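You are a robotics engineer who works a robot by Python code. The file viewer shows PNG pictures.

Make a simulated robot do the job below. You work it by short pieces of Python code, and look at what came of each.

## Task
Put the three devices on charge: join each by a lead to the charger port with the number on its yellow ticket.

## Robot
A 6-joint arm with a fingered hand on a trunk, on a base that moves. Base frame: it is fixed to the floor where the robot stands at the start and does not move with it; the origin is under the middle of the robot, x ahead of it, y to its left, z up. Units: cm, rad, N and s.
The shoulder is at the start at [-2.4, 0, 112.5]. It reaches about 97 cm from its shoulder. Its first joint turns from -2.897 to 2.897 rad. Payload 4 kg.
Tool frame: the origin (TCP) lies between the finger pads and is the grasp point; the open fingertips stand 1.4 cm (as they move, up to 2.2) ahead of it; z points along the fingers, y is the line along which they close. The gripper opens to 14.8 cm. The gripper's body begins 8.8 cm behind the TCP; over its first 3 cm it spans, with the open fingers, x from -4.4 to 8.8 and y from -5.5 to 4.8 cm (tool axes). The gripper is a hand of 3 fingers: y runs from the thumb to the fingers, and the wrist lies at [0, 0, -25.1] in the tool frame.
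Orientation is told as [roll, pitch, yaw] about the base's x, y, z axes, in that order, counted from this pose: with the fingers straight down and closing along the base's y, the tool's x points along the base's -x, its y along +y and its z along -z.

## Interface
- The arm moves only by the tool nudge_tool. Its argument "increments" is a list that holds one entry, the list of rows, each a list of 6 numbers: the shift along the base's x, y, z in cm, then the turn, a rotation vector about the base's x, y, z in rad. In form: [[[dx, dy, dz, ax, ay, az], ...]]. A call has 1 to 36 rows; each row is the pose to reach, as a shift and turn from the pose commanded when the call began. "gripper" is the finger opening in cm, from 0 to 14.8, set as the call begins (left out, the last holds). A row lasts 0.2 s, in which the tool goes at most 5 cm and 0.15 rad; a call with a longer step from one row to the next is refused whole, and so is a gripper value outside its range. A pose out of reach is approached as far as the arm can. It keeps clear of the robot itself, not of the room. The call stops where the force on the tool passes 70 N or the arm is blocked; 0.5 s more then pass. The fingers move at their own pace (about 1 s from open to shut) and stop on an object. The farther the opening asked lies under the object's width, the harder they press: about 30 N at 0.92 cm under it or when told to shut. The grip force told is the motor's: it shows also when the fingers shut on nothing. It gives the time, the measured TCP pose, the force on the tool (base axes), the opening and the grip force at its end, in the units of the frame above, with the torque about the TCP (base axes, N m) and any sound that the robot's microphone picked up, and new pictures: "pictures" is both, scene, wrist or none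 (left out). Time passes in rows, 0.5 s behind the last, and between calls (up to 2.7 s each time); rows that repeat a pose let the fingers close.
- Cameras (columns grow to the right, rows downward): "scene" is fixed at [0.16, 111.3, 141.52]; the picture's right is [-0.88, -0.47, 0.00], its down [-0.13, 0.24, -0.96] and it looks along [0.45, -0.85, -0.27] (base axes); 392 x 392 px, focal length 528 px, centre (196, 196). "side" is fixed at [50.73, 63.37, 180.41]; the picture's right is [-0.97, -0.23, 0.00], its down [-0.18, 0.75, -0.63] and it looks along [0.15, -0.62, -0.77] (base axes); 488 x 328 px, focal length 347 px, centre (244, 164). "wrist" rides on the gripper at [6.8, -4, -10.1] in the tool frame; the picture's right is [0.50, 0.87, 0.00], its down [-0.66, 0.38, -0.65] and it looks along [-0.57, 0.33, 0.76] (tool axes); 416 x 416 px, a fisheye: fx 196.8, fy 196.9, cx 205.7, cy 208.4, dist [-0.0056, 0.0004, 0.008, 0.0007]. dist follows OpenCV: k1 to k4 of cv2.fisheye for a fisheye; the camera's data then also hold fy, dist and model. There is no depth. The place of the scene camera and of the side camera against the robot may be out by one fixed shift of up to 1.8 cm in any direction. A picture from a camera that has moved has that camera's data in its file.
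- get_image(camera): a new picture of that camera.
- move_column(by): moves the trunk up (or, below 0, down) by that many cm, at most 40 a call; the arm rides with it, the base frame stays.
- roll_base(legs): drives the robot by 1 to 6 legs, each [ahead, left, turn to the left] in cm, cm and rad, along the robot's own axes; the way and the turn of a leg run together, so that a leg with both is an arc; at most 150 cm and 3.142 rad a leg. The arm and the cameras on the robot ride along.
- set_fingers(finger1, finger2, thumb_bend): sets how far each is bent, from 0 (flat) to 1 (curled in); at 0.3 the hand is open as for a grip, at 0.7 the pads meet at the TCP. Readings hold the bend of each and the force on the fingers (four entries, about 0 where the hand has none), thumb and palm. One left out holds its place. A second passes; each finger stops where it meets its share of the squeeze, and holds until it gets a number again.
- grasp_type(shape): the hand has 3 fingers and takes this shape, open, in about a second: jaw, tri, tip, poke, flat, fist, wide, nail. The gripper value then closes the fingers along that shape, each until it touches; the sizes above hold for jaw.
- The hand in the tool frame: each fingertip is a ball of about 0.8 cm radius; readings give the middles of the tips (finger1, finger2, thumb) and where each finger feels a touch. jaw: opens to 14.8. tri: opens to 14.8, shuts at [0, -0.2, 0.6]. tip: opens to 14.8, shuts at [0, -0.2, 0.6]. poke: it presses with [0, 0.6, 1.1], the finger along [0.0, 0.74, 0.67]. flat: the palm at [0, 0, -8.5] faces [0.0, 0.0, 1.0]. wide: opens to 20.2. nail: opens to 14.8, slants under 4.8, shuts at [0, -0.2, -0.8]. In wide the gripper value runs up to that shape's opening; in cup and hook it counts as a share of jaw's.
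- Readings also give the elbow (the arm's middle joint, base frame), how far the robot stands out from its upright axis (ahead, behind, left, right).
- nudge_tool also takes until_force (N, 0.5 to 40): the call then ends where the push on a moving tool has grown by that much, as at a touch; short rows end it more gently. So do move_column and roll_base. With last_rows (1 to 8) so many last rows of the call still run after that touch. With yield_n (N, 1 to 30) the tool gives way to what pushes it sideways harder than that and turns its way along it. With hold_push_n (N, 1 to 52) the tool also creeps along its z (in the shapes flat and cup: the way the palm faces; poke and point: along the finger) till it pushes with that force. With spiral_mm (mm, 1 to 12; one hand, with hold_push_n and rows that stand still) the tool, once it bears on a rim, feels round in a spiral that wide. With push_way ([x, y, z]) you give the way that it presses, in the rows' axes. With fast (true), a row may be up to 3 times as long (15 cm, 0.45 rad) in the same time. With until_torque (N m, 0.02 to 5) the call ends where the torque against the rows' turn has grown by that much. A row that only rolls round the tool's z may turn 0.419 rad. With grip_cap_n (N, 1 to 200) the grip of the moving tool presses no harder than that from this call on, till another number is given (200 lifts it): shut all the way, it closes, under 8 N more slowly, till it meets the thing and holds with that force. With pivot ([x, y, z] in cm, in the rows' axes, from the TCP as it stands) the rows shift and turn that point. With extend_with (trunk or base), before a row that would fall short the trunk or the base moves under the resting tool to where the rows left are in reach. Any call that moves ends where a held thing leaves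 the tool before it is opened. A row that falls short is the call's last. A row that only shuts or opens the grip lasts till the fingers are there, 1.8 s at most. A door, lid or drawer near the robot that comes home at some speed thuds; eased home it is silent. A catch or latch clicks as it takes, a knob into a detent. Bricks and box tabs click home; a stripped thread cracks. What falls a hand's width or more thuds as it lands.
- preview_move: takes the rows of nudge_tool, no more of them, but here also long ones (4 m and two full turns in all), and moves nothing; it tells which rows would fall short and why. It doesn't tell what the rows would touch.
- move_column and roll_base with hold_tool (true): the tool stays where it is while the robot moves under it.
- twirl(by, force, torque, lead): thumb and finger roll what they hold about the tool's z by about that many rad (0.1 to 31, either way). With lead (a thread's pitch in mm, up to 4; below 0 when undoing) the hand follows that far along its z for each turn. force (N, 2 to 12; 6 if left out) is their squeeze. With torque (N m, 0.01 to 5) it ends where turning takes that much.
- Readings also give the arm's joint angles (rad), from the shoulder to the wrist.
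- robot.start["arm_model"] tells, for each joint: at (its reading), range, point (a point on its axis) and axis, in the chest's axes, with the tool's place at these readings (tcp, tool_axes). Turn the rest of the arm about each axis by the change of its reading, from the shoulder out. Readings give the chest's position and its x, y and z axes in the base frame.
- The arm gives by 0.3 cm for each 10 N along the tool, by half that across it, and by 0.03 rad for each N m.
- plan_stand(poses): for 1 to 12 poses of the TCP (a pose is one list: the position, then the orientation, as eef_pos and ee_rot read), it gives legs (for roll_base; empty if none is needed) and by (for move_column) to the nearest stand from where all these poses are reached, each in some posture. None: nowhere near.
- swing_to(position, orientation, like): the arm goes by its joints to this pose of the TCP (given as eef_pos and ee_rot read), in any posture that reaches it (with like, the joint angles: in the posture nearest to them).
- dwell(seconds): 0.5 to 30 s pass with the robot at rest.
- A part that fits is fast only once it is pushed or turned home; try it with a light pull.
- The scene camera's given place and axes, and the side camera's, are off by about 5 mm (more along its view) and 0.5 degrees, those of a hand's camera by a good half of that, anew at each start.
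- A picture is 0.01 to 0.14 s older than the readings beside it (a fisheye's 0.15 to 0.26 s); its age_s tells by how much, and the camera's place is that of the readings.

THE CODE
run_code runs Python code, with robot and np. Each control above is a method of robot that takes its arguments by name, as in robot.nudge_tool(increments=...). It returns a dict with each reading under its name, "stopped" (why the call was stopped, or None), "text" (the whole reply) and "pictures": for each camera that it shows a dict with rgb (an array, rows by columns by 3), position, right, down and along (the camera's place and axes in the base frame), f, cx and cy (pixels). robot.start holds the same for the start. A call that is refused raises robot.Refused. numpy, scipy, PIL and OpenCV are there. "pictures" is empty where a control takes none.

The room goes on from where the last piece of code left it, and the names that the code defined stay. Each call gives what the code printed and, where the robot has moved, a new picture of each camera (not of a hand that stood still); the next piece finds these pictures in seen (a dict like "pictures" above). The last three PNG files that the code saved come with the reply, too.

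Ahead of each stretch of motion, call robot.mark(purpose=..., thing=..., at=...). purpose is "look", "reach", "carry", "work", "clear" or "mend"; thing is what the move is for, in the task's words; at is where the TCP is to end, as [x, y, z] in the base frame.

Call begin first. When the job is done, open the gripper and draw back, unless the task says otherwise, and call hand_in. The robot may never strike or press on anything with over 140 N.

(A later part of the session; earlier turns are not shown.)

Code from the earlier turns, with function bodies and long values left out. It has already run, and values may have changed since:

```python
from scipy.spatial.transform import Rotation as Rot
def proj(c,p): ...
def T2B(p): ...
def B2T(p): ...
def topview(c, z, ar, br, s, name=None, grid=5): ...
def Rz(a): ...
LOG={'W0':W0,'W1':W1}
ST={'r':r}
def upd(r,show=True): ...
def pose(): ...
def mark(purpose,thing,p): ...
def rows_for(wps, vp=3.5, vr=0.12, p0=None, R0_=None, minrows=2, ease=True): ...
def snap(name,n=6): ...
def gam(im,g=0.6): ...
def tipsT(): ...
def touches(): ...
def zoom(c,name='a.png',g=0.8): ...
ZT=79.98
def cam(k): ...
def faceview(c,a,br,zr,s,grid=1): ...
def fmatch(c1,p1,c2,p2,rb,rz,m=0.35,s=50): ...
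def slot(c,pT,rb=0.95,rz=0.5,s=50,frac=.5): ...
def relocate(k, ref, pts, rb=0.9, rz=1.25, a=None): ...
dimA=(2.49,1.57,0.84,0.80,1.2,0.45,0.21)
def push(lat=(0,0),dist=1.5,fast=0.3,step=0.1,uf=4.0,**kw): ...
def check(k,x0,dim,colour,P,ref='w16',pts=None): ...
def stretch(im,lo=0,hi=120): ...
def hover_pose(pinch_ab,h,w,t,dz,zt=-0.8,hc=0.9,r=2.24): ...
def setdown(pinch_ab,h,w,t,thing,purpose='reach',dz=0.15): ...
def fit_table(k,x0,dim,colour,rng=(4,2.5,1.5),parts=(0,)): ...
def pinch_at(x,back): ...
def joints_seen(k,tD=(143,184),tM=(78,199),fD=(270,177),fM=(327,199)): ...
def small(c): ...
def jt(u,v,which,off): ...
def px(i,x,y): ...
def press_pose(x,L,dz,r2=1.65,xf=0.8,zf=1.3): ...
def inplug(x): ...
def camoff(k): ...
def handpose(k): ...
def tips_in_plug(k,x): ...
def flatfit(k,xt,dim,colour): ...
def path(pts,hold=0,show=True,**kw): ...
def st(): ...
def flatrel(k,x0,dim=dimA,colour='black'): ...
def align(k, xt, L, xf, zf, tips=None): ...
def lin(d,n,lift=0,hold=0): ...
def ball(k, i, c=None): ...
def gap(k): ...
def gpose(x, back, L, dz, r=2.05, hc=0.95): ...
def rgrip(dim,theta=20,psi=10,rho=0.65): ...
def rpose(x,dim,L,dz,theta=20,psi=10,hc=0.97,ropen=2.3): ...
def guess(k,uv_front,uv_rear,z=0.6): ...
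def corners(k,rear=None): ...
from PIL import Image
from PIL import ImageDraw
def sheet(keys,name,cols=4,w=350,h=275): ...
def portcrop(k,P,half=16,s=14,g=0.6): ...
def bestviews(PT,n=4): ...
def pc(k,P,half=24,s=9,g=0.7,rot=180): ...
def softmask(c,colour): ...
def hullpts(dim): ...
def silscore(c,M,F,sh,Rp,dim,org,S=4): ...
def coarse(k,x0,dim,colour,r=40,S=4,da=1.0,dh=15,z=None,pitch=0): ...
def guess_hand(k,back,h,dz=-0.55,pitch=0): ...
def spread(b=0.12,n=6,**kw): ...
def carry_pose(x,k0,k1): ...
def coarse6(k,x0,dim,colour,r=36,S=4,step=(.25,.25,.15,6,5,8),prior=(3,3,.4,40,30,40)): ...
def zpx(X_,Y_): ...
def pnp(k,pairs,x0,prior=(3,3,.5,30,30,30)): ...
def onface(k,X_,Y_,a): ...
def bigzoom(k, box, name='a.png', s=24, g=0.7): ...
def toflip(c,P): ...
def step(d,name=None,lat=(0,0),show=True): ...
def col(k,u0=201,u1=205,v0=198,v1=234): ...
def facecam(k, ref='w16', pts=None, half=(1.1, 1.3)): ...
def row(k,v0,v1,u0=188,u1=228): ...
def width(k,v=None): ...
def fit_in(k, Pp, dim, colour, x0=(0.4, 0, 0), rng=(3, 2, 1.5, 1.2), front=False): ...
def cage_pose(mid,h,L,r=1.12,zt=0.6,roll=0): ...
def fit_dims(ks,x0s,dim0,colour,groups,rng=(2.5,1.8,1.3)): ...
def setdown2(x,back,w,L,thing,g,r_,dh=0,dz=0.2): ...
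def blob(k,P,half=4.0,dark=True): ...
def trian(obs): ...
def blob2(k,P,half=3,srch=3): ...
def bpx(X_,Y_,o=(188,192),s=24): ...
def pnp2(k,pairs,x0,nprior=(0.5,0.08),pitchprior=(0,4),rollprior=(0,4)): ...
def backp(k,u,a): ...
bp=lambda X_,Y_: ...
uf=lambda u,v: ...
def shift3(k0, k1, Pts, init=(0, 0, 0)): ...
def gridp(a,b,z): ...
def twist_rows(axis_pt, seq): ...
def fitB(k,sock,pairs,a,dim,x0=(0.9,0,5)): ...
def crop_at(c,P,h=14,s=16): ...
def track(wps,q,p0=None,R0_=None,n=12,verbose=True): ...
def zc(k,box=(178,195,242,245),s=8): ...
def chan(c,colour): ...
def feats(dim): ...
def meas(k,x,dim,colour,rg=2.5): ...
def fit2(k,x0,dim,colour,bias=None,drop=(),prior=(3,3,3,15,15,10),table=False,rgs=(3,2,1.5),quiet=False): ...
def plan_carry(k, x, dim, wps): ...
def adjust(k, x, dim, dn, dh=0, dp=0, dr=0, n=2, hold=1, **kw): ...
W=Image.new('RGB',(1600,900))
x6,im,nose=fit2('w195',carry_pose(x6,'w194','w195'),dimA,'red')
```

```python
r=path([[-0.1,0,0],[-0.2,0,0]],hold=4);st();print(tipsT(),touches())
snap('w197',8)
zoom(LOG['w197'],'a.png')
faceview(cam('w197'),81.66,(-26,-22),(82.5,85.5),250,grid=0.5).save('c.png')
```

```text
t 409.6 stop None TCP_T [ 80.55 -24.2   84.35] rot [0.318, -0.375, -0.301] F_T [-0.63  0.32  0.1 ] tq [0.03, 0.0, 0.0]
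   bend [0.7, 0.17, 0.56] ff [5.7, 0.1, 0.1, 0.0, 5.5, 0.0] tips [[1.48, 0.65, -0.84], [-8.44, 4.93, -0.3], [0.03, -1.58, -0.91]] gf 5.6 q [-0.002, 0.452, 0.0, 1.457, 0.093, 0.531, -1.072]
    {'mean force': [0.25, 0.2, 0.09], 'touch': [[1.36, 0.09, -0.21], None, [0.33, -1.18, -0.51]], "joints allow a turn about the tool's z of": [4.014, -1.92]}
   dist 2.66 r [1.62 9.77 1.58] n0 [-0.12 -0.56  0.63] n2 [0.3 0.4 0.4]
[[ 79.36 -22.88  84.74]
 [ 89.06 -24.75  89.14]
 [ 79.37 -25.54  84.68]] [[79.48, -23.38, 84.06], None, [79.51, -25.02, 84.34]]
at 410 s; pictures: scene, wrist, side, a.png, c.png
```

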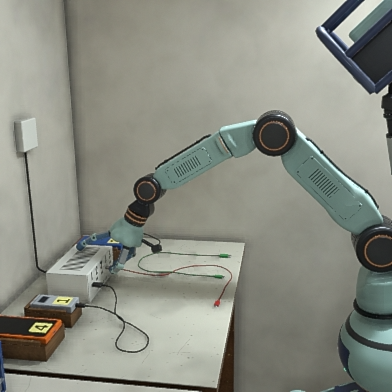

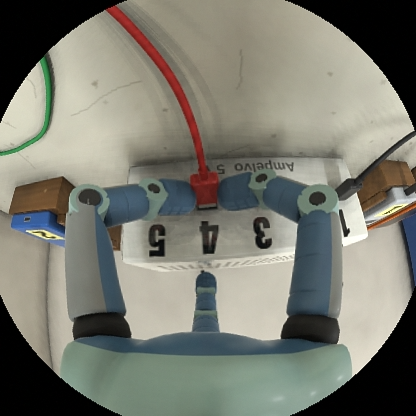

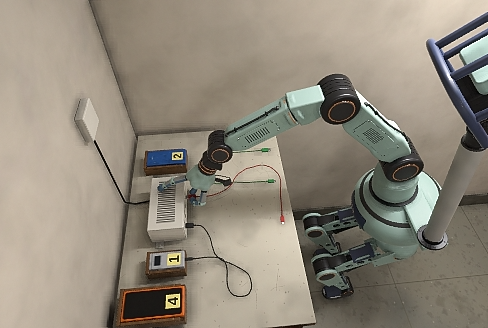

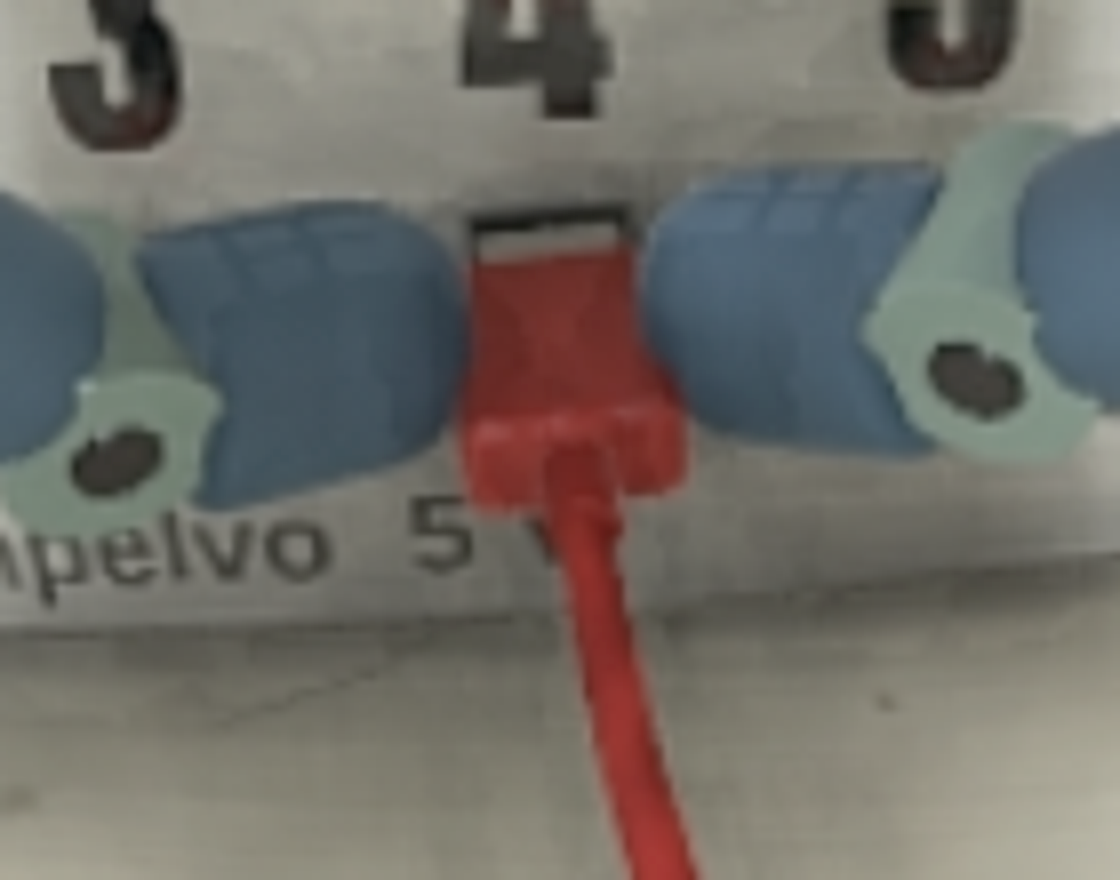

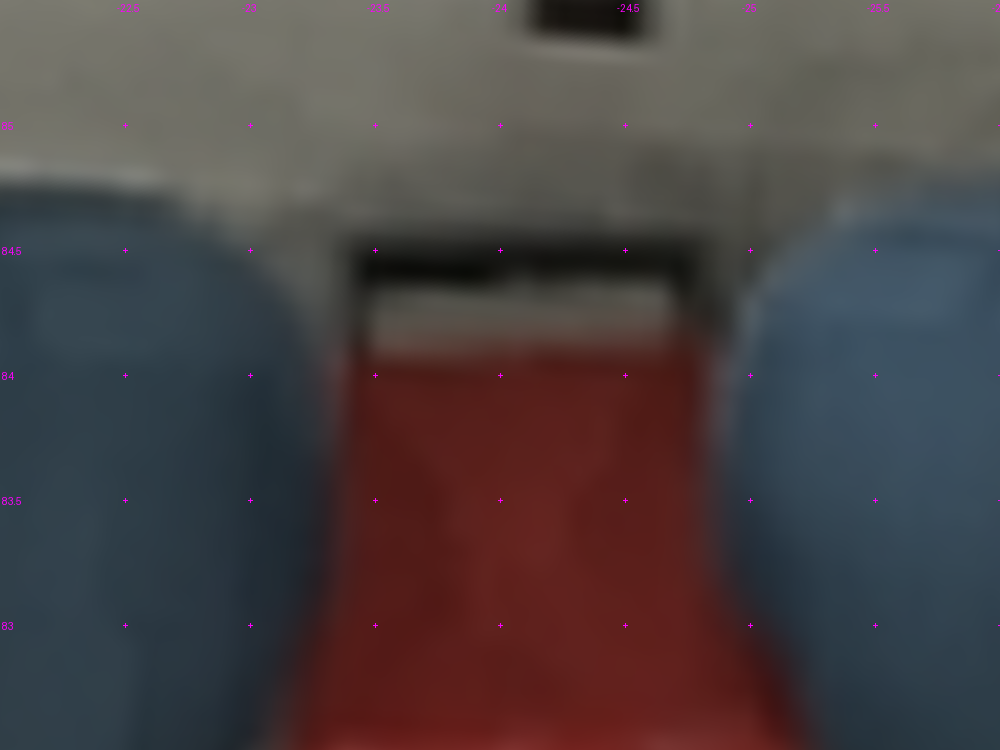

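```python
for k in ('w195','w196','w197'):
    x0=carry_pose(np.array([81.11,-24.19,84.03,1.77,4.51,-3.53]),'w194',k);x0[2]-=0.1;x0[0]-=0.2;x0[4]=7
    x6,im,nose=fit2(k,x0,dimA,'red');print(tips_in_plug(k,x6).round(2).tolist())
im.save('b.png')
bigzoom('w197',(190,200,232,250),'a.png',s=24)
print(LOG['w137']['tips'],LOG['w136']['tips'])
```

```text
w195 sh [ 81.2  -24.16  84.1 ] hpr [ 1.14  4.4  -3.88] sd [0.1  0.05 0.05 1.3  0.58 1.39] nose [ 82.   -24.14  84.16]
   res {'rl': 0.7, 'rr': 0.6, 'bl': -0.3, 'br': -0.2, 'tl': 0.5, 'tr': -0.1, 'sl': 0.4, 'sr': -0.5, 'fl': -1.3, 'fr': -1.1}
[[-1.62, 1.31, 0.97], [8.5, -1.01, 4.55], [-1.53, -1.34, 0.82]]
w196 sh [ 81.21 -24.05  84.02] hpr [ 0.93  6.59 -3.46] sd [0.14 0.05 0.06 1.33 0.7  1.58] nose [ 82.01 -24.04  84.11]
   res {'rl': 1.5, 'rr': 1.2, 'bl': -0.3, 'br': -0.9, 'tl': 0.5, 'tr': 0.3, 'sl': 0.4, 'sr': -0.7, 'fl': -1.2, 'fr': -0.9}
[[-1.53, 1.27, 1.04], [8.58, -0.96, 4.19], [-1.57, -1.38, 0.83]]
w197 sh [ 80.96 -24.15  84.06] hpr [ 0.69  6.75 -3.91] sd [0.11 0.05 0.05 1.26 0.61 1.42] nose [ 81.75 -24.14  84.16]
   res {'rl': 0.8, 'rr': 0.7, 'bl': -0.1, 'br': -0.5, 'tl': 0.4, 'tr': 0.1, 'sl': 0.4, 'sr': -0.6, 'fl': -1.3, 'fr': -0.9}
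[[-1.52, 1.25, 1.02], [8.6, -0.95, 4.13], [-1.55, -1.4, 0.79]]
[[ 1.26  0.61  0.67]
 [-9.47  5.36 -1.08]
 [ 0.03 -1.42  0.62]] [[ 3.3   1.89 -0.09]
 [-9.17  5.31 -0.96]
 [ 0.03 -5.12  0.25]]
at 410 s; pictures: b.png, a.png
```

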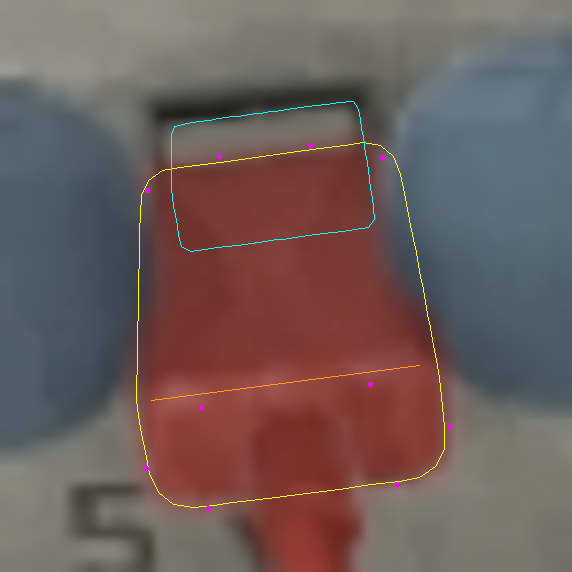

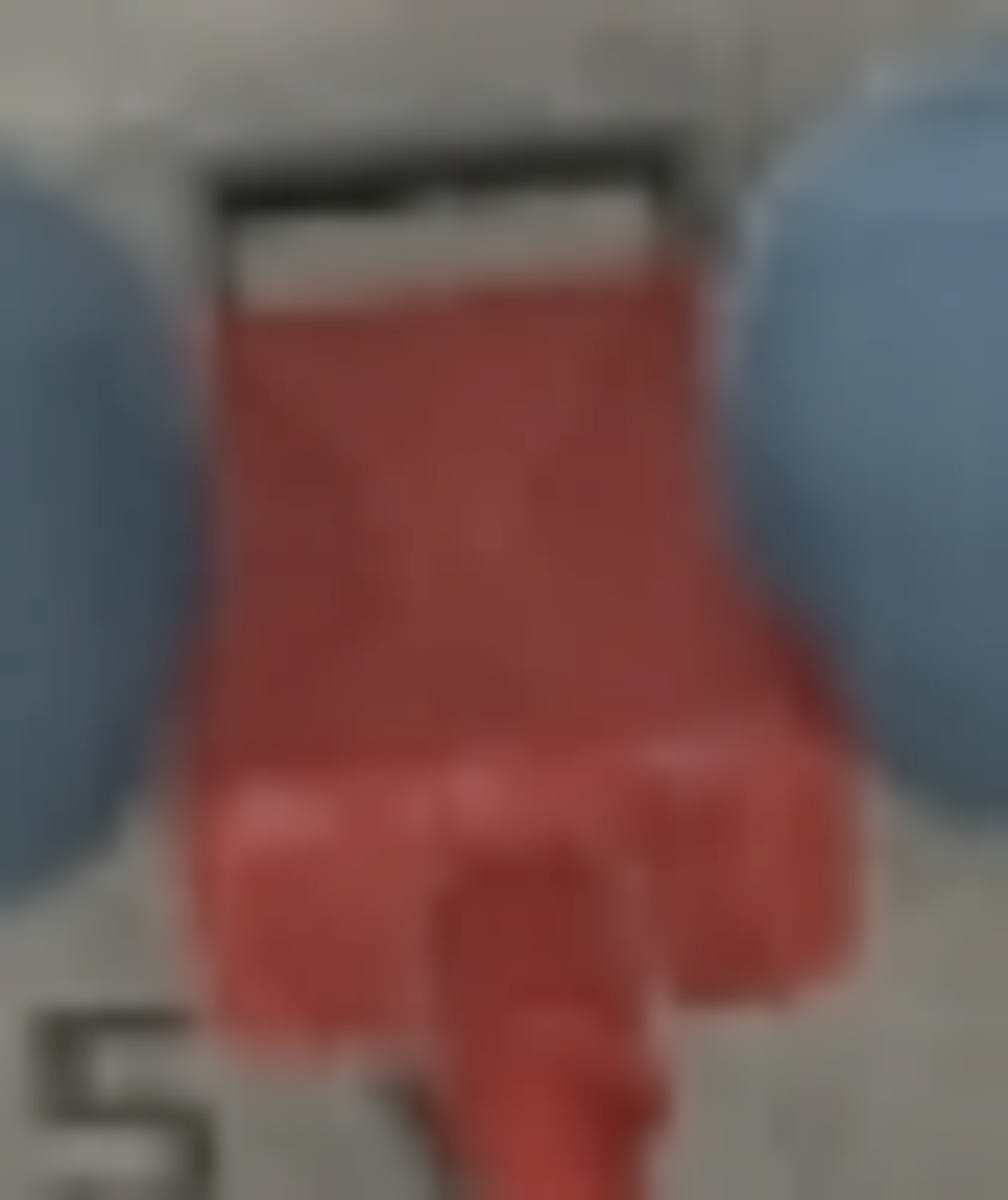

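```python
p,R=pose();t=np.array(ST['r']['fingertips']);m=(t[0]+t[2])/2
CORN=np.array([81.66,-30.28,87.95])
u45=np.array([1,1,0])/2**.5
Rn=Rz(np.radians(44))@R
mid=CORN+0.4*u45+[0,0,0.42+0.9+0.45]
pe=T2B(mid)-Rn@m
wps=[(p+T2B([-1.3,-0.3,0.8]),R),(T2B([79.6,-27.5,89.0]),Rz(np.radians(22))@R),(pe+[0,0,0.3],Rn),(pe,Rn)]
rows=rows_for(wps,1.5,0.1);print(len(rows),robot.preview_move(increments=[rows])['text'])
# clearance of nose and balls from the charger along the way
nose_t=R.T@(T2B([81.6,-24.1,84.15])-p)
for q in rows:
    Rq=Rot.from_rotvec(q[3:]).as_matrix()@R;pq=p+q[:3]
    print(B2T(pq+Rq@nose_t).round(1),B2T(pq+Rq@t[0]).round(1),B2T(pq+Rq@t[2]).round(1))
```

```text
11 every row is in reach
fingertips at the last pose, as now bent (base frame): [[86.0, -1.0, 89.7], [92.1, 6.8, 94.2], [88.5, -2.2, 89.7]]
[ 81.1 -24.1  84.4] [ 78.9 -22.9  85. ] [ 78.9 -25.6  84.9]
[ 80.3 -24.4  84.9] [ 78.1 -23.2  85.5] [ 78.1 -25.8  85.4]
[ 80.1 -25.   85.9] [ 77.8 -24.   86.5] [ 78.1 -26.7  86.5]
[ 80.1 -25.8  87.2] [ 77.7 -25.1  87.8] [ 78.2 -27.7  87.7]
[ 80.3 -26.6  88.2] [ 77.8 -26.1  88.8] [ 78.6 -28.6  88.8]
[ 80.6 -27.   88.8] [ 78.  -26.8  89.4] [ 79.  -29.2  89.4]
[ 81.3 -27.4  89.1] [ 78.7 -27.4  89.7] [ 80.  -29.8  89.6]
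[ 82.4 -27.9  89.3] [ 79.8 -28.2  89.9] [ 81.3 -30.4  89.8]
[ 83.2 -28.3  89.4] [ 80.7 -28.8  90. ] [ 82.4 -30.8  90. ]
[ 83.5 -28.4  89.5] [ 81. -29.  90.] [ 82.8 -31.   90. ]
[ 83.5 -28.4  89.2] [ 81.  -29.   89.7] [ 82.9 -31.   89.7]
at 410 s; pictures: scene, wrist, side
```

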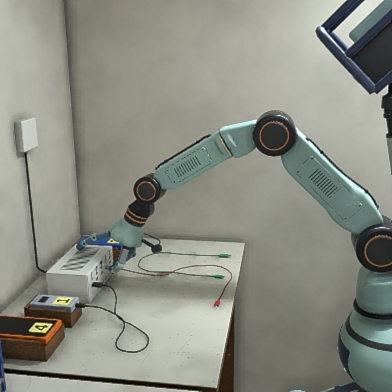

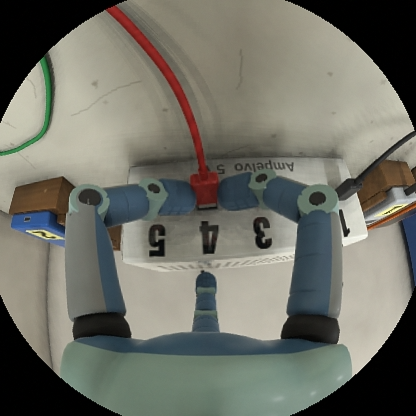

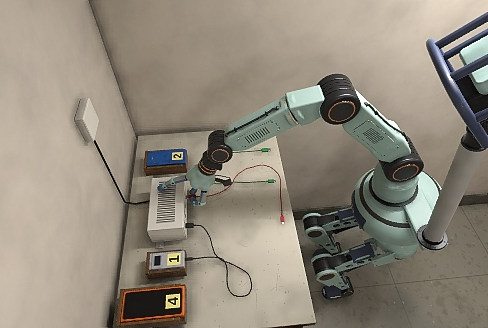

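```python
mark('mend','red lead, USB plug (seat it deeper in the pinch)',pe-[0,0,1.0])
r=upd(robot.nudge_tool(increments=[rows+[rows[-1]]]));st();print(tipsT(),touches())
snap('w198',8);zoom(LOG['w198'],'a.png')
x0=carry_pose(x6,'w197','w198')
x6,im,nose=fit2('w198',x0,dimA,'red');print(tips_in_plug('w198',x6).round(2).tolist())
def wire(k,segs,box=(140,180,280,290),s=8):
    c=cam(k);im=gam(Image.fromarray(np.ascontiguousarray(LOG[k]['rgb'][::-1,::-1])).crop(box).resize(((box[2]-box[0])*s,(box[3]-box[1])*s),Image.BICUBIC),0.8);d=ImageDraw.Draw(im)
    for A,B in segs:
        U=proj(c,T2B(np.linspace(np.array(A,float),np.array(B,float),12)));Q=(415.5-U-np.array(box[:2]))*s
        for q in Q:d.ellipse([q[0]-2,q[1]-2,q[0]+2,q[1]+2],fill=(255,0,255))
    return im
CS=[(CORN,CORN+[0,0,-7.95]),(CORN,CORN+[0,10,0]),(CORN,CORN+[10,0,0])]
wire('w198',CS,(110,160,310,320),6).save('b.png')
```

```text
t 412.4 stop None TCP_T [ 82.7  -29.07  89.49] rot [0.323, -0.375, 0.467] F_T [ 0.44 -0.57  0.1 ] tq [-0.01, 0.03, 0.01]
   bend [0.71, 0.17, 0.56] ff [5.4, 0.0, 0.0, 0.0, 5.5, 0.0] tips [[1.48, 0.65, -0.84], [-8.44, 4.93, -0.3], [0.03, -1.58, -0.91]] gf 5.3 q [0.211, 0.642, 0.0, 0.962, 0.527, 1.134, -2.154]
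    {'touch': [[1.36, 0.05, -0.19], None, [0.38, -1.23, -0.22]], "joints allow a turn about the tool's z of": [5.061, -0.698]}
   dist 2.66 r [1.62 9.77 1.58] n0 [-0.12 -0.6   0.65] n2 [0.35 0.35 0.69]
[[ 80.92 -28.96  89.88]
 [ 89.2  -23.57  94.3 ]
 [ 82.78 -30.87  89.82]] [[81.38, -29.27, 89.17], None, [82.58, -30.34, 89.18]]
w198 sh [ 82.86 -28.82  89.1 ] hpr [44.27  9.26 -2.4 ] sd [0.08 0.08 0.04 1.55 0.65 1.65] nose [ 83.42 -28.27  89.23]
   res {'rl': 0.3, 'rr': 0.2, 'bl': -0.4, 'br': 0.5, 'tl': 0.8, 'tr': -0.8, 'sl': 0.4, 'sr': -0.3, 'fl': -1.5, 'fr': -1.3}
[[-1.4, 1.27, 0.95], [8.86, -0.77, 3.69], [-1.41, -1.38, 0.77]]
at 412 s; pictures: scene, wrist, side, a.png, b.png
```

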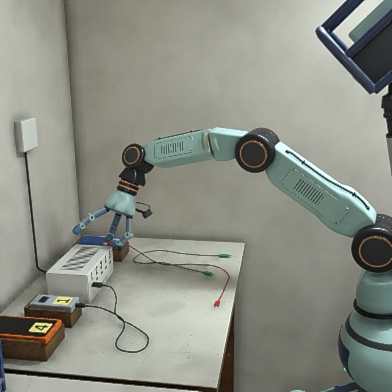

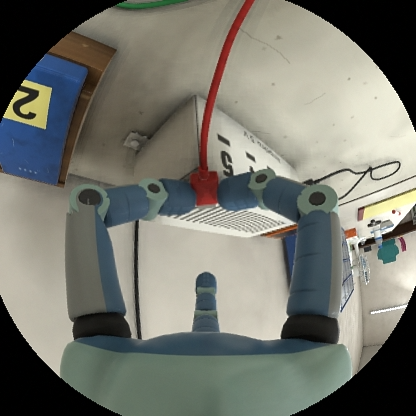

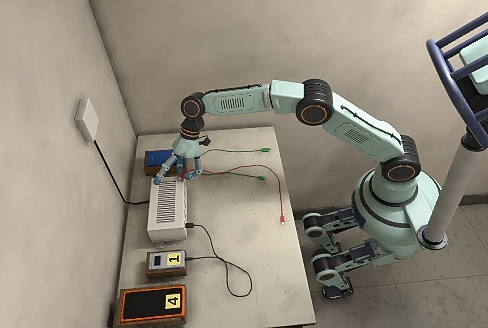

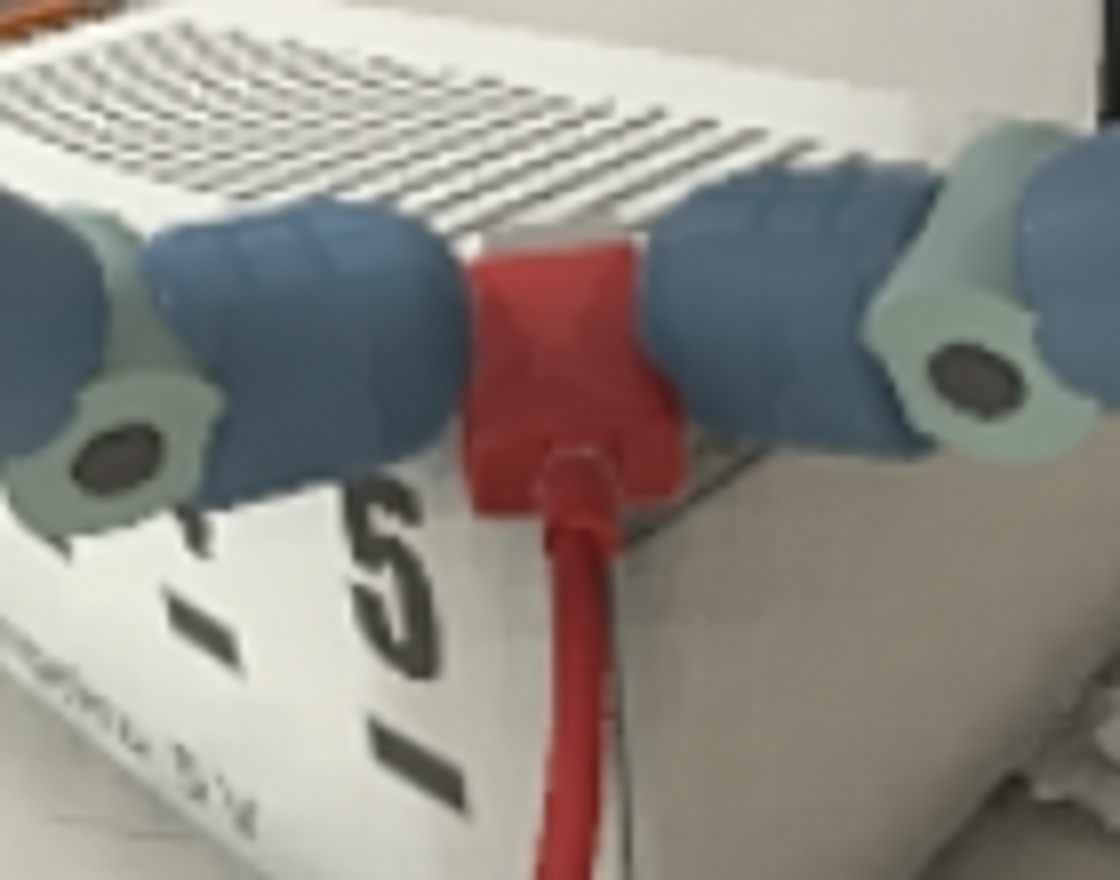

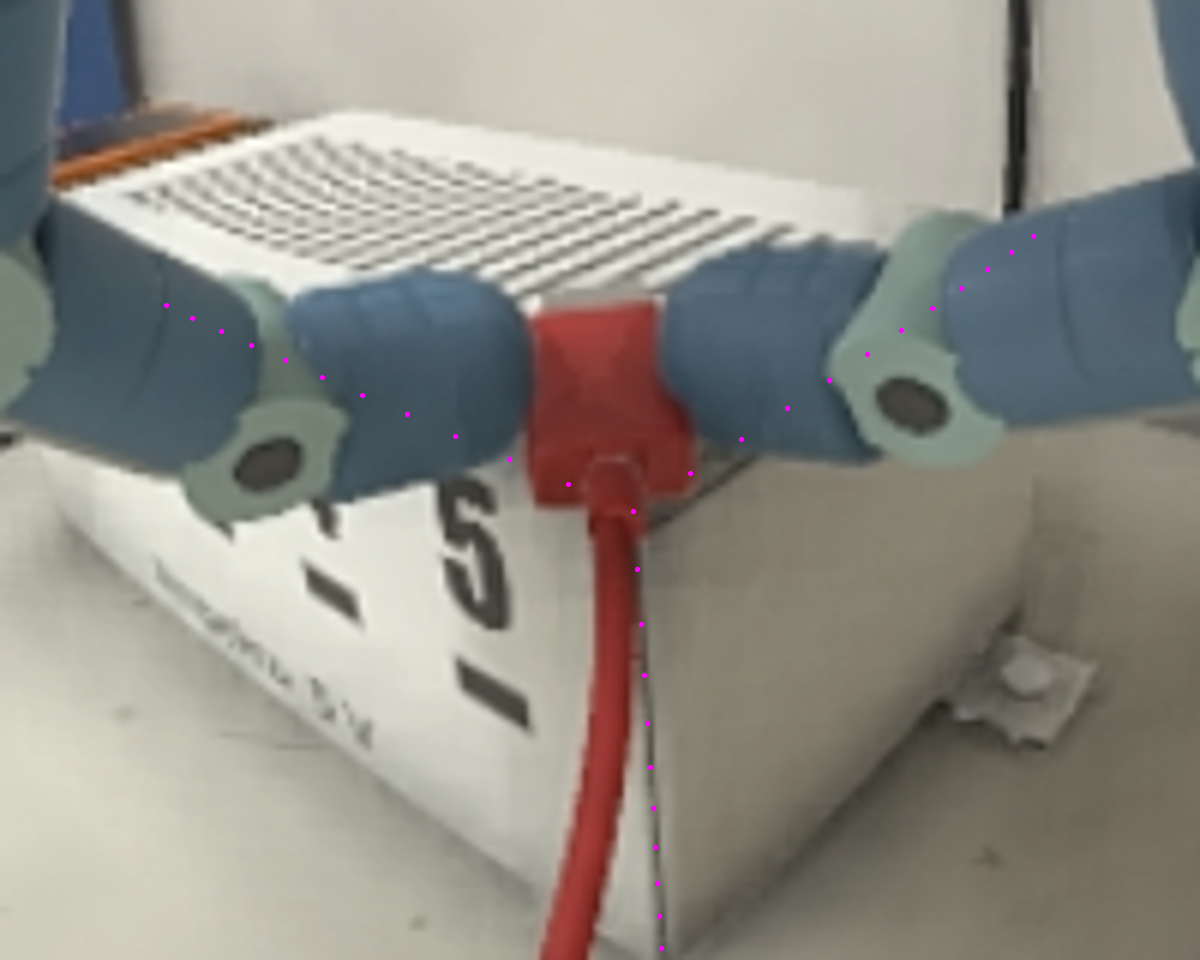

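```python
k='w198';c=cam(k)
topview(c,ZT,(78,94),(-35,-22),60,grid=1).save('a.png')
topview(c,87.95,(79,90),(-34,-23),80,grid=1).save('b.png')
p,R=handpose(k);t=LOG[k]['tips'];mid=B2T(p+R@(t[0]+t[2])/2);print(mid,(mid-CORN)@u45,(mid-CORN)@np.array([-1,1,0])/2**.5)
```

```text
[ 81.78 -29.9   89.72] 0.3518018914934688 0.1850841473582166
at 412 s; pictures: a.png, b.png
```

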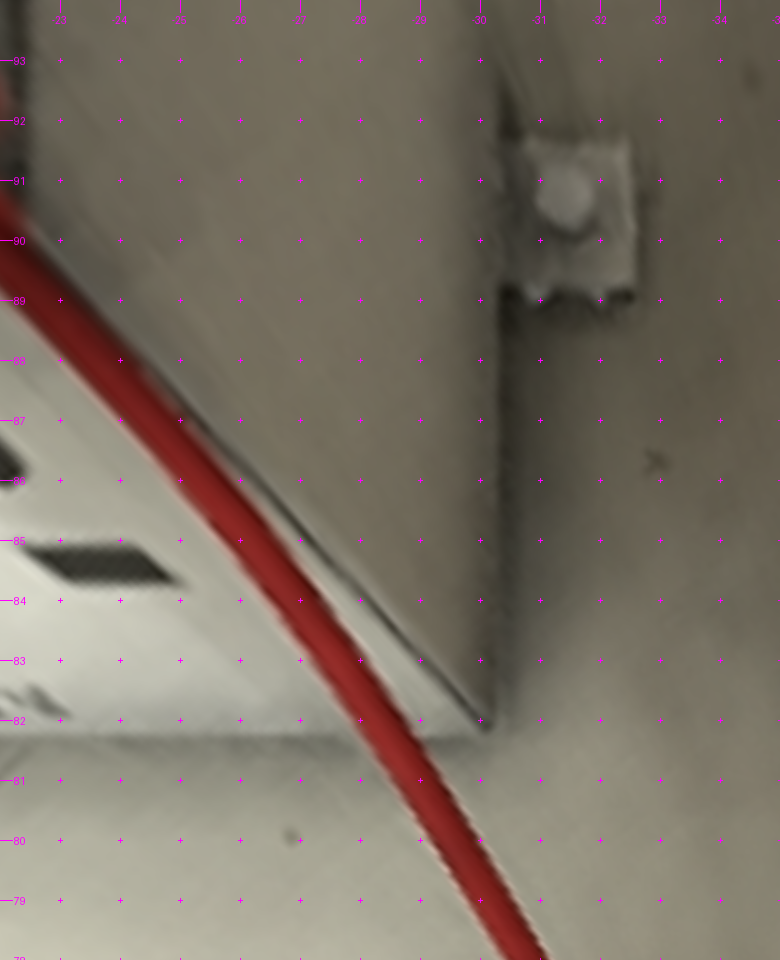

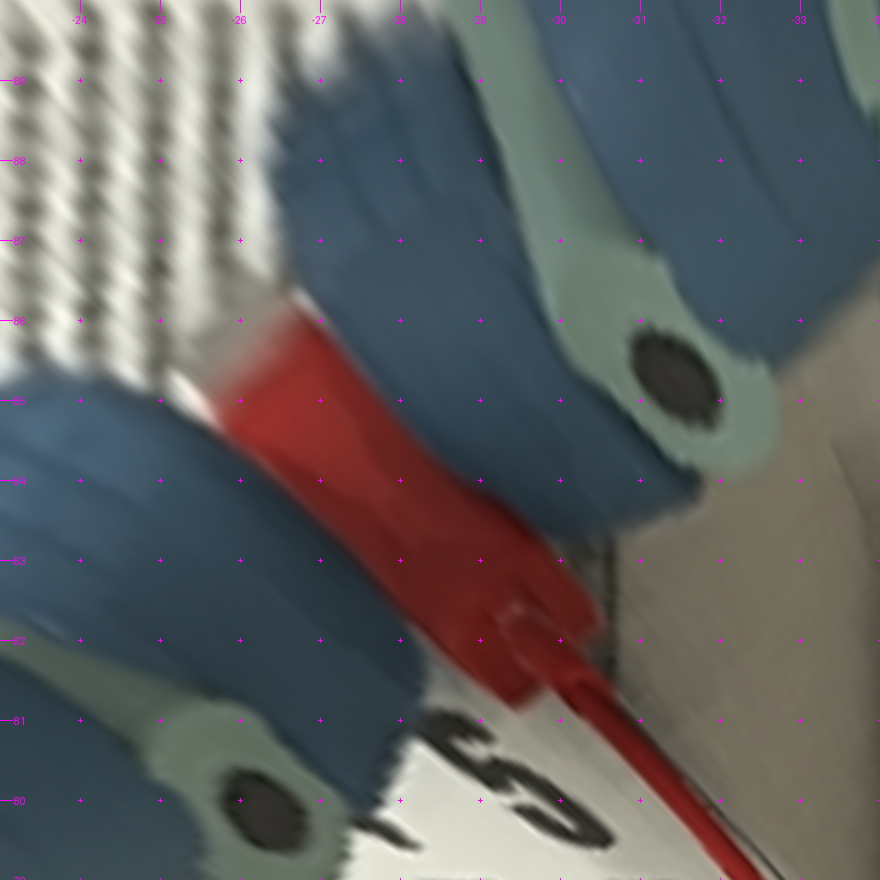

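```python
l45=np.array([-1,1,0])/2**.5
d=-0.2*l45+0.07*u45
r=path([d*0.7+[0,0,-0.1],d+[0,0,-0.25]]+[d+[0,0,-z] for z in np.arange(0.4,1.35,0.13)],until_force=9);st();print(tipsT(),touches())
snap('w199',8);zoom(LOG['w199'],'a.png')
```

```text
t 414.9 stop None TCP_T [ 82.99 -29.3   88.44] rot [0.321, -0.375, 0.467] F_T [ 0.85 -0.29  6.1 ] tq [-0.03, 0.05, -0.01]
   bend [0.71, 0.17, 0.56] ff [8.4, 0.0, 0.0, 0.0, 9.0, 0.0] tips [[1.4, 0.92, -0.95], [-8.44, 4.93, -0.3], [0.02, -1.52, -0.98]] gf 8.5 q [0.213, 0.66, 0.0, 0.956, 0.531, 1.122, -2.162]
    {'touch': [[1.05, 0.34, -0.46], None, [0.36, -1.16, -0.46]], "joints allow a turn about the tool's z of": [5.061, -0.698]}
   dist 2.80 r [1.68 9.77 1.52] n0 [-0.35 -0.58  0.49] n2 [0.34 0.36 0.52]
[[ 81.19 -28.97  89.04]
 [ 89.49 -23.8   93.24]
 [ 83.04 -31.06  88.85]] [[81.8, -29.28, 88.56], None, [82.8, -30.59, 88.37]]
at 415 s; pictures: scene, wrist, side, a.png
```

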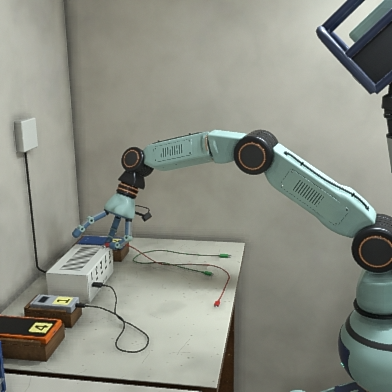

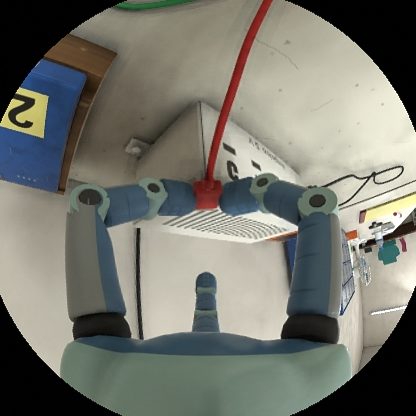

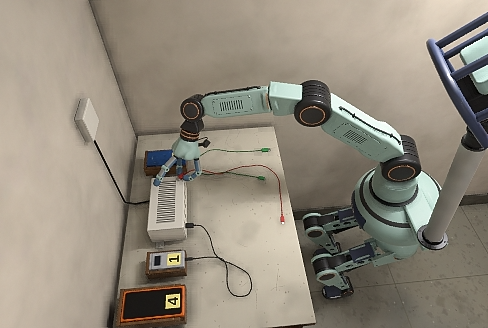

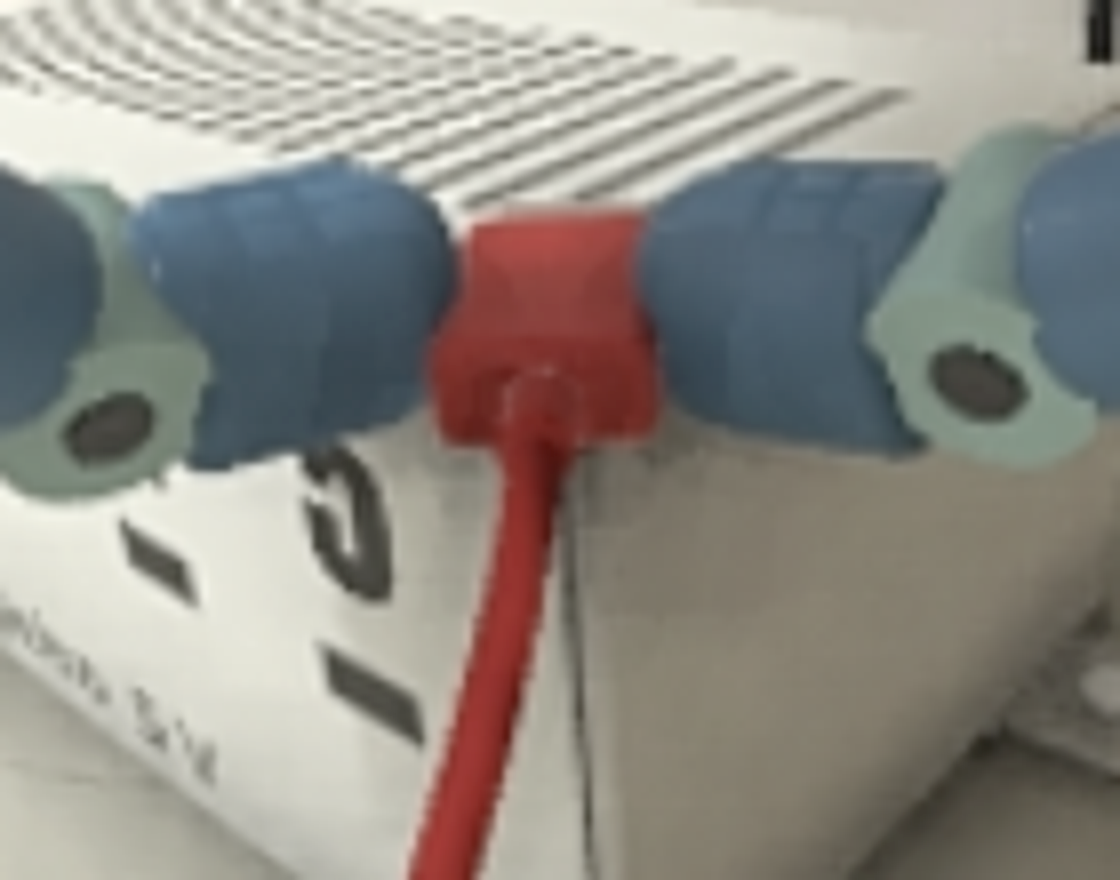

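```python
r=path([[0,0,-z] for z in (0.12,0.25,0.38,0.5)],hold=1,until_force=8);st();print(tipsT(),touches())
snap('w200',8);zoom(LOG['w200'],'a.png')
W=Image.new('RGB',(512*3,400))
for i,k in enumerate(['w126','w199','w200']):W.paste(zc(k),(512*i,0))
W.save('b.png')
```

```text
t 416.5 stop stopped in row 5: the held thing left the tool; the commanded pose is now the measured one TCP_T [ 83.02 -29.28  88.4 ] rot [0.318, -0.378, 0.469] F_T [0.16 0.47 5.3 ] tq [-0.06, -0.01, 0.01]
   bend [0.71, 0.12, 0.56] ff [7.1, 0.0, 0.0, 0.1, 9.1, 0.0] tips [[1.43, 0.87, -0.86], [-8.9, 5.13, -0.61], [0.02, -1.52, -0.98]] gf 8.5 q [0.211, 0.658, 0.0, 0.96, 0.527, 1.117, -2.162]
    {'touch': [[1.22, 0.3, -0.36], None, [0.43, -1.12, -0.47]], "joints allow a turn about the tool's z of": [5.061, -0.698], 'stopped in row 5': 'the held thing left the tool; the commanded pose is now the measured one'}
   dist 2.78 r [ 1.67 10.27  1.52] n0 [-0.21 -0.57  0.5 ] n2 [0.41 0.4  0.51]
[[ 81.23 -28.96  88.88]
 [ 89.78 -23.63  93.71]
 [ 83.07 -31.04  88.82]] [[81.71, -29.29, 88.35], None, [82.75, -30.54, 88.33]]
at 417 s; pictures: scene, wrist, side, a.png, b.png
```

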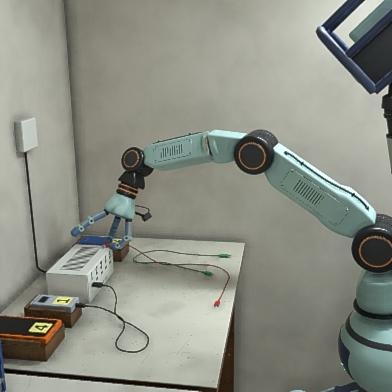

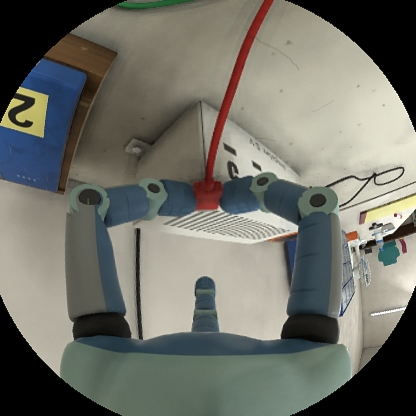

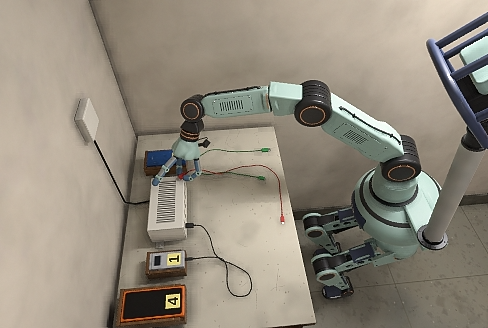

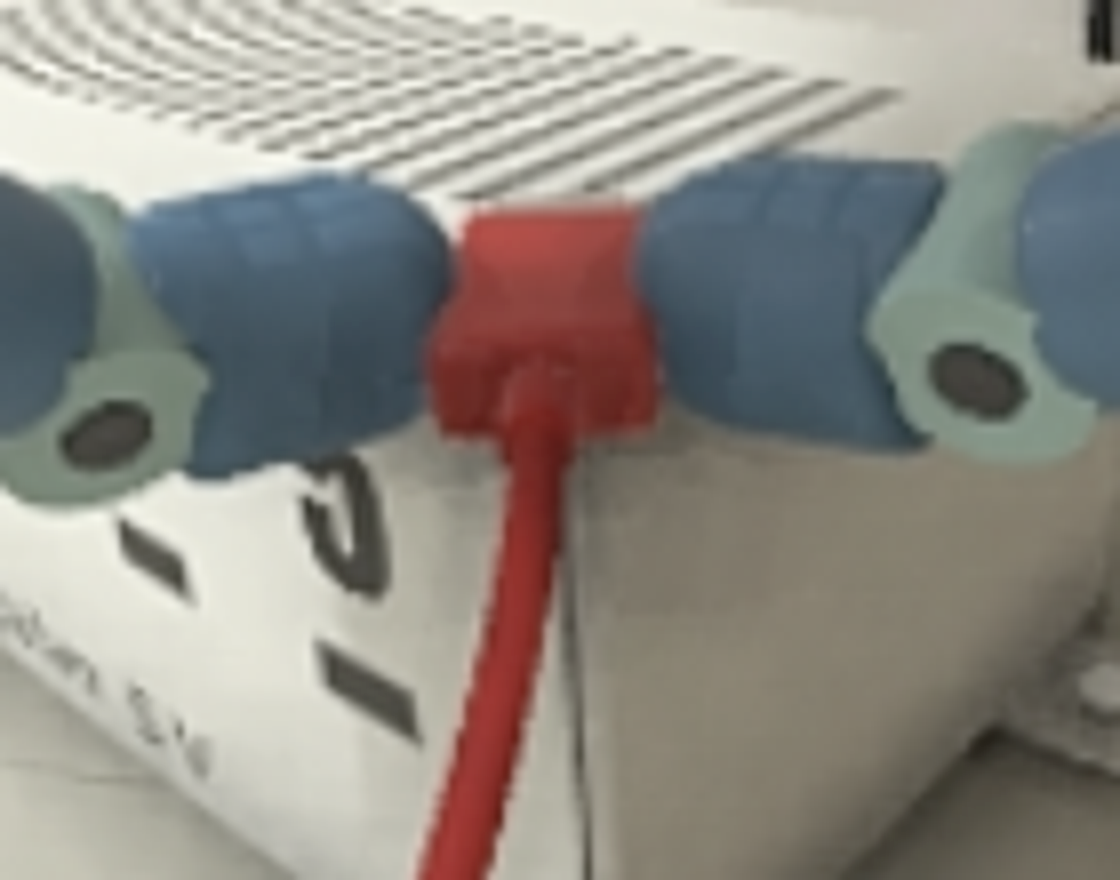

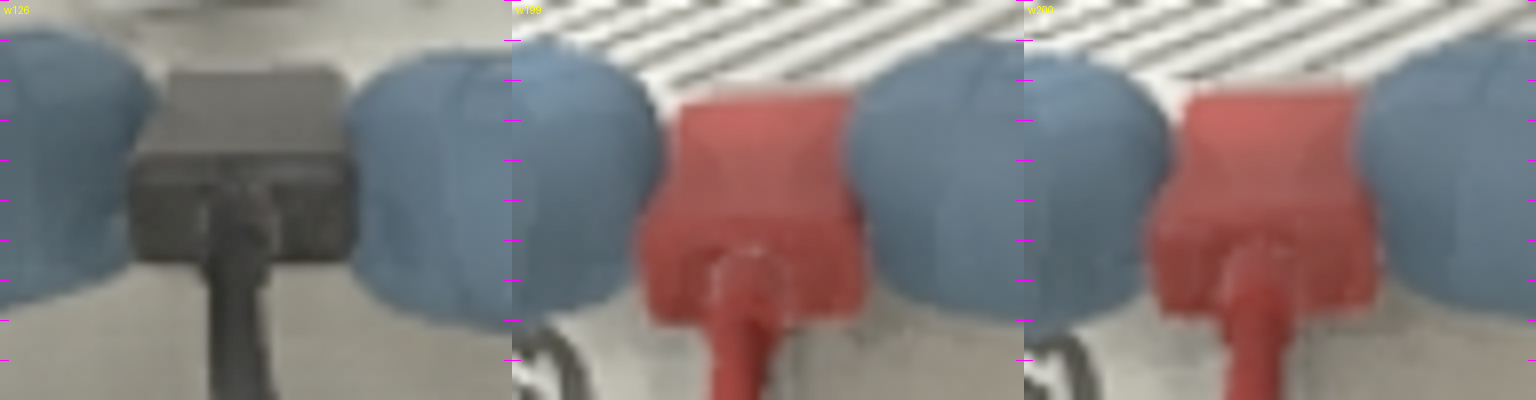

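```python
r=path([[0,0,-z] for z in (0.25,0.5,0.7)],hold=1);st();print(tipsT(),touches())
snap('w201',8);zoom(LOG['w201'],'a.png')
W=Image.new('RGB',(512*3,400))
for i,k in enumerate(['w126','w200','w201']):W.paste(zc(k),(512*i,0))
W.save('b.png')
```

```text
t 417.5 stop None TCP_T [ 83.01 -29.41  88.16] rot [0.318, -0.382, 0.471] F_T [ 3.29  0.03 13.2 ] tq [-0.14, 0.03, 0.08]
   bend [0.71, 0.12, 0.57] ff [12.2, 0.1, 0.1, 0.0, 17.1, 0.0] tips [[1.21, 1.09, -0.9], [-8.9, 5.13, -0.61], [0.02, -1.4, -1.16]] gf 14.9 q [0.213, 0.658, 0.0, 0.965, 0.531, 1.11, -2.171]
    {'touch': [[1.08, 0.44, -0.43], None, [0.39, -1.0, -0.46]], "joints allow a turn about the tool's z of": [5.061, -0.698]}
   dist 2.77 r [ 1.63 10.27  1.4 ] n0 [-0.13 -0.65  0.47] n2 [0.37 0.4  0.7 ]
[[ 81.35 -28.88  88.82]
 [ 89.73 -23.75  93.5 ]
 [ 82.98 -31.13  88.77]] [[81.77, -29.3, 88.26], None, [82.75, -30.55, 88.13]]
at 418 s; pictures: scene, wrist, side, a.png, b.png
```

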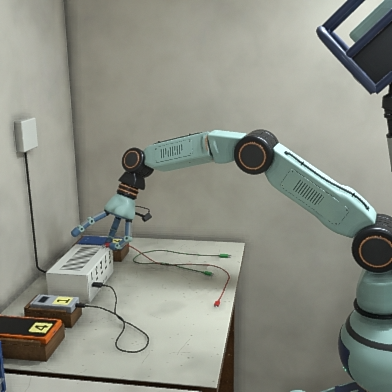

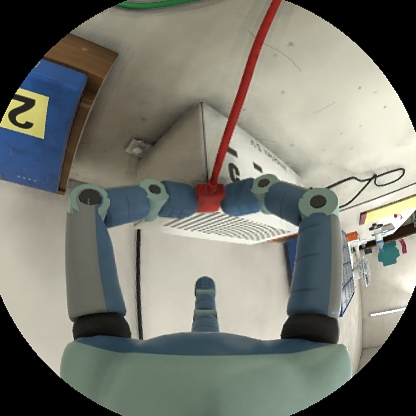

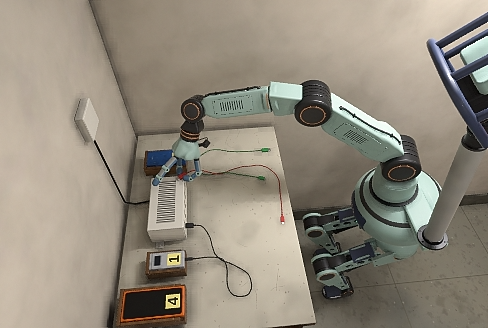

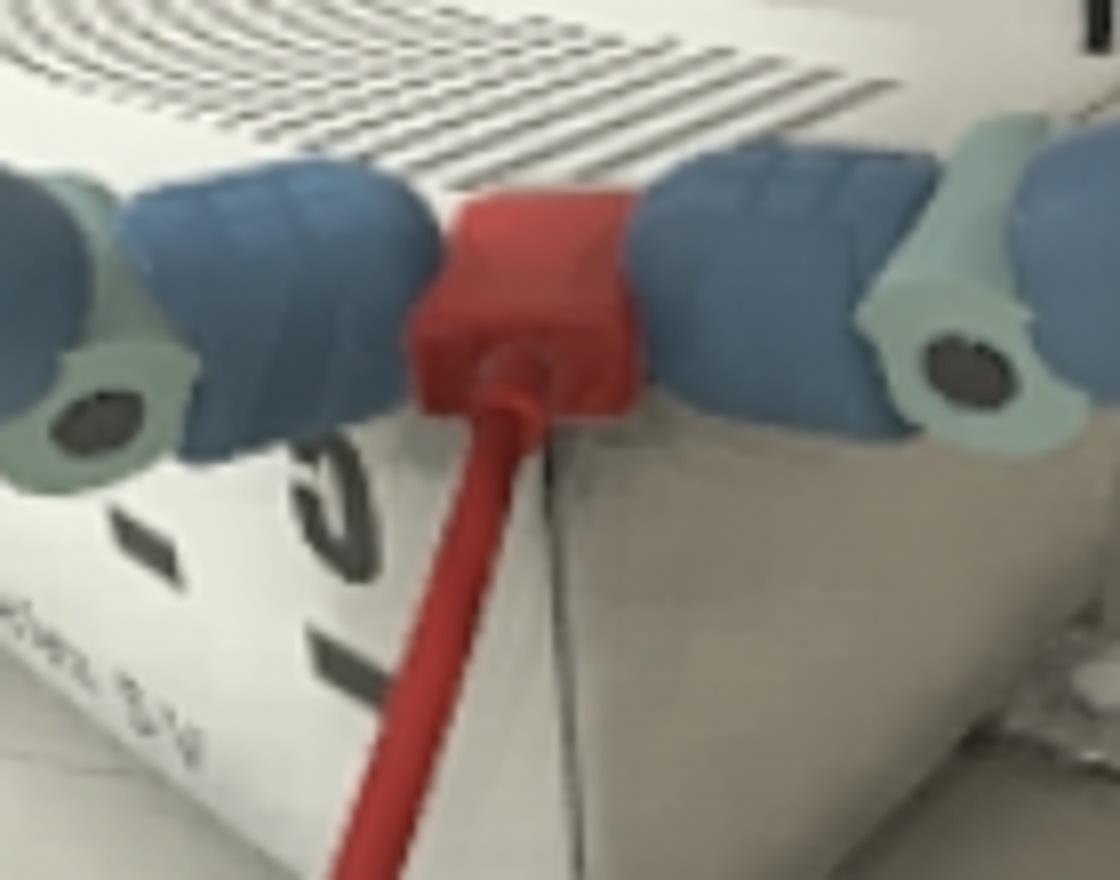

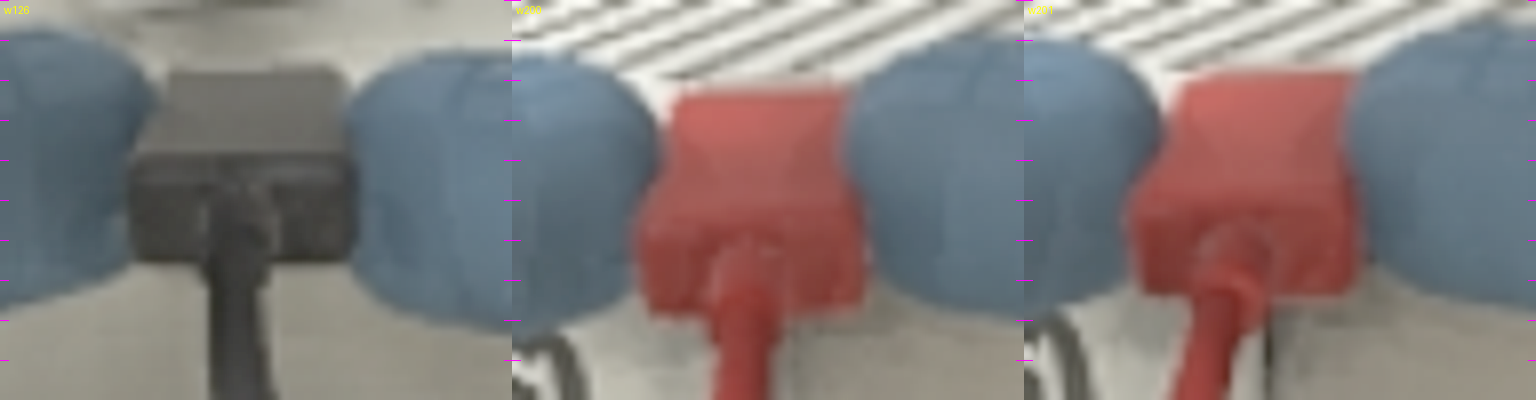

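```python
r=path([[0.03,-0.0,-0.2],[0.06,0,-0.4],[0.08,0,-0.55]],hold=2);st();print(tipsT(),touches())
snap('w202',8);zoom(LOG['w202'],'a.png')
W=Image.new('RGB',(512*3,400))
for i,k in enumerate(['w126','w201','w202']):W.paste(zc(k),(512*i,0))
W.save('b.png')
```

```text
t 419.1 stop None TCP_T [ 82.9  -29.51  87.62] rot [0.318, -0.378, 0.467] F_T [-5.44 -0.45 14.2 ] tq [-0.05, 0.08, -0.08]
   bend [0.73, 0.12, 1.0] ff [15.0, 0.1, 0.0, 0.0, 7.0, 0.1] tips [[0.99, 1.18, -1.29], [-8.9, 5.13, -0.61], [-0.01, -1.58, -1.08]] gf 11.1 q [0.213, 0.661, 0.0, 0.976, 0.534, 1.1, -2.178]
    {'mean force': [-3.05, -2.34, 16.93], 'touch': [[0.74, 0.55, -0.66], None, [-0.01, -1.15, -0.68]], "joints allow a turn about the tool's z of": [5.061, -0.698]}
   dist 2.94 r [ 1.54 10.27  1.58] n0 [-0.25 -0.63  0.63] n2 [0.   0.43 0.4 ]
[[ 81.31 -29.    88.74]
 [ 89.67 -23.87  92.93]
 [ 82.96 -31.36  88.12]] [[81.88, -29.33, 88.09], None, [82.98, -30.82, 87.89]]
at 419 s; pictures: scene, wrist, side, a.png, b.png
```

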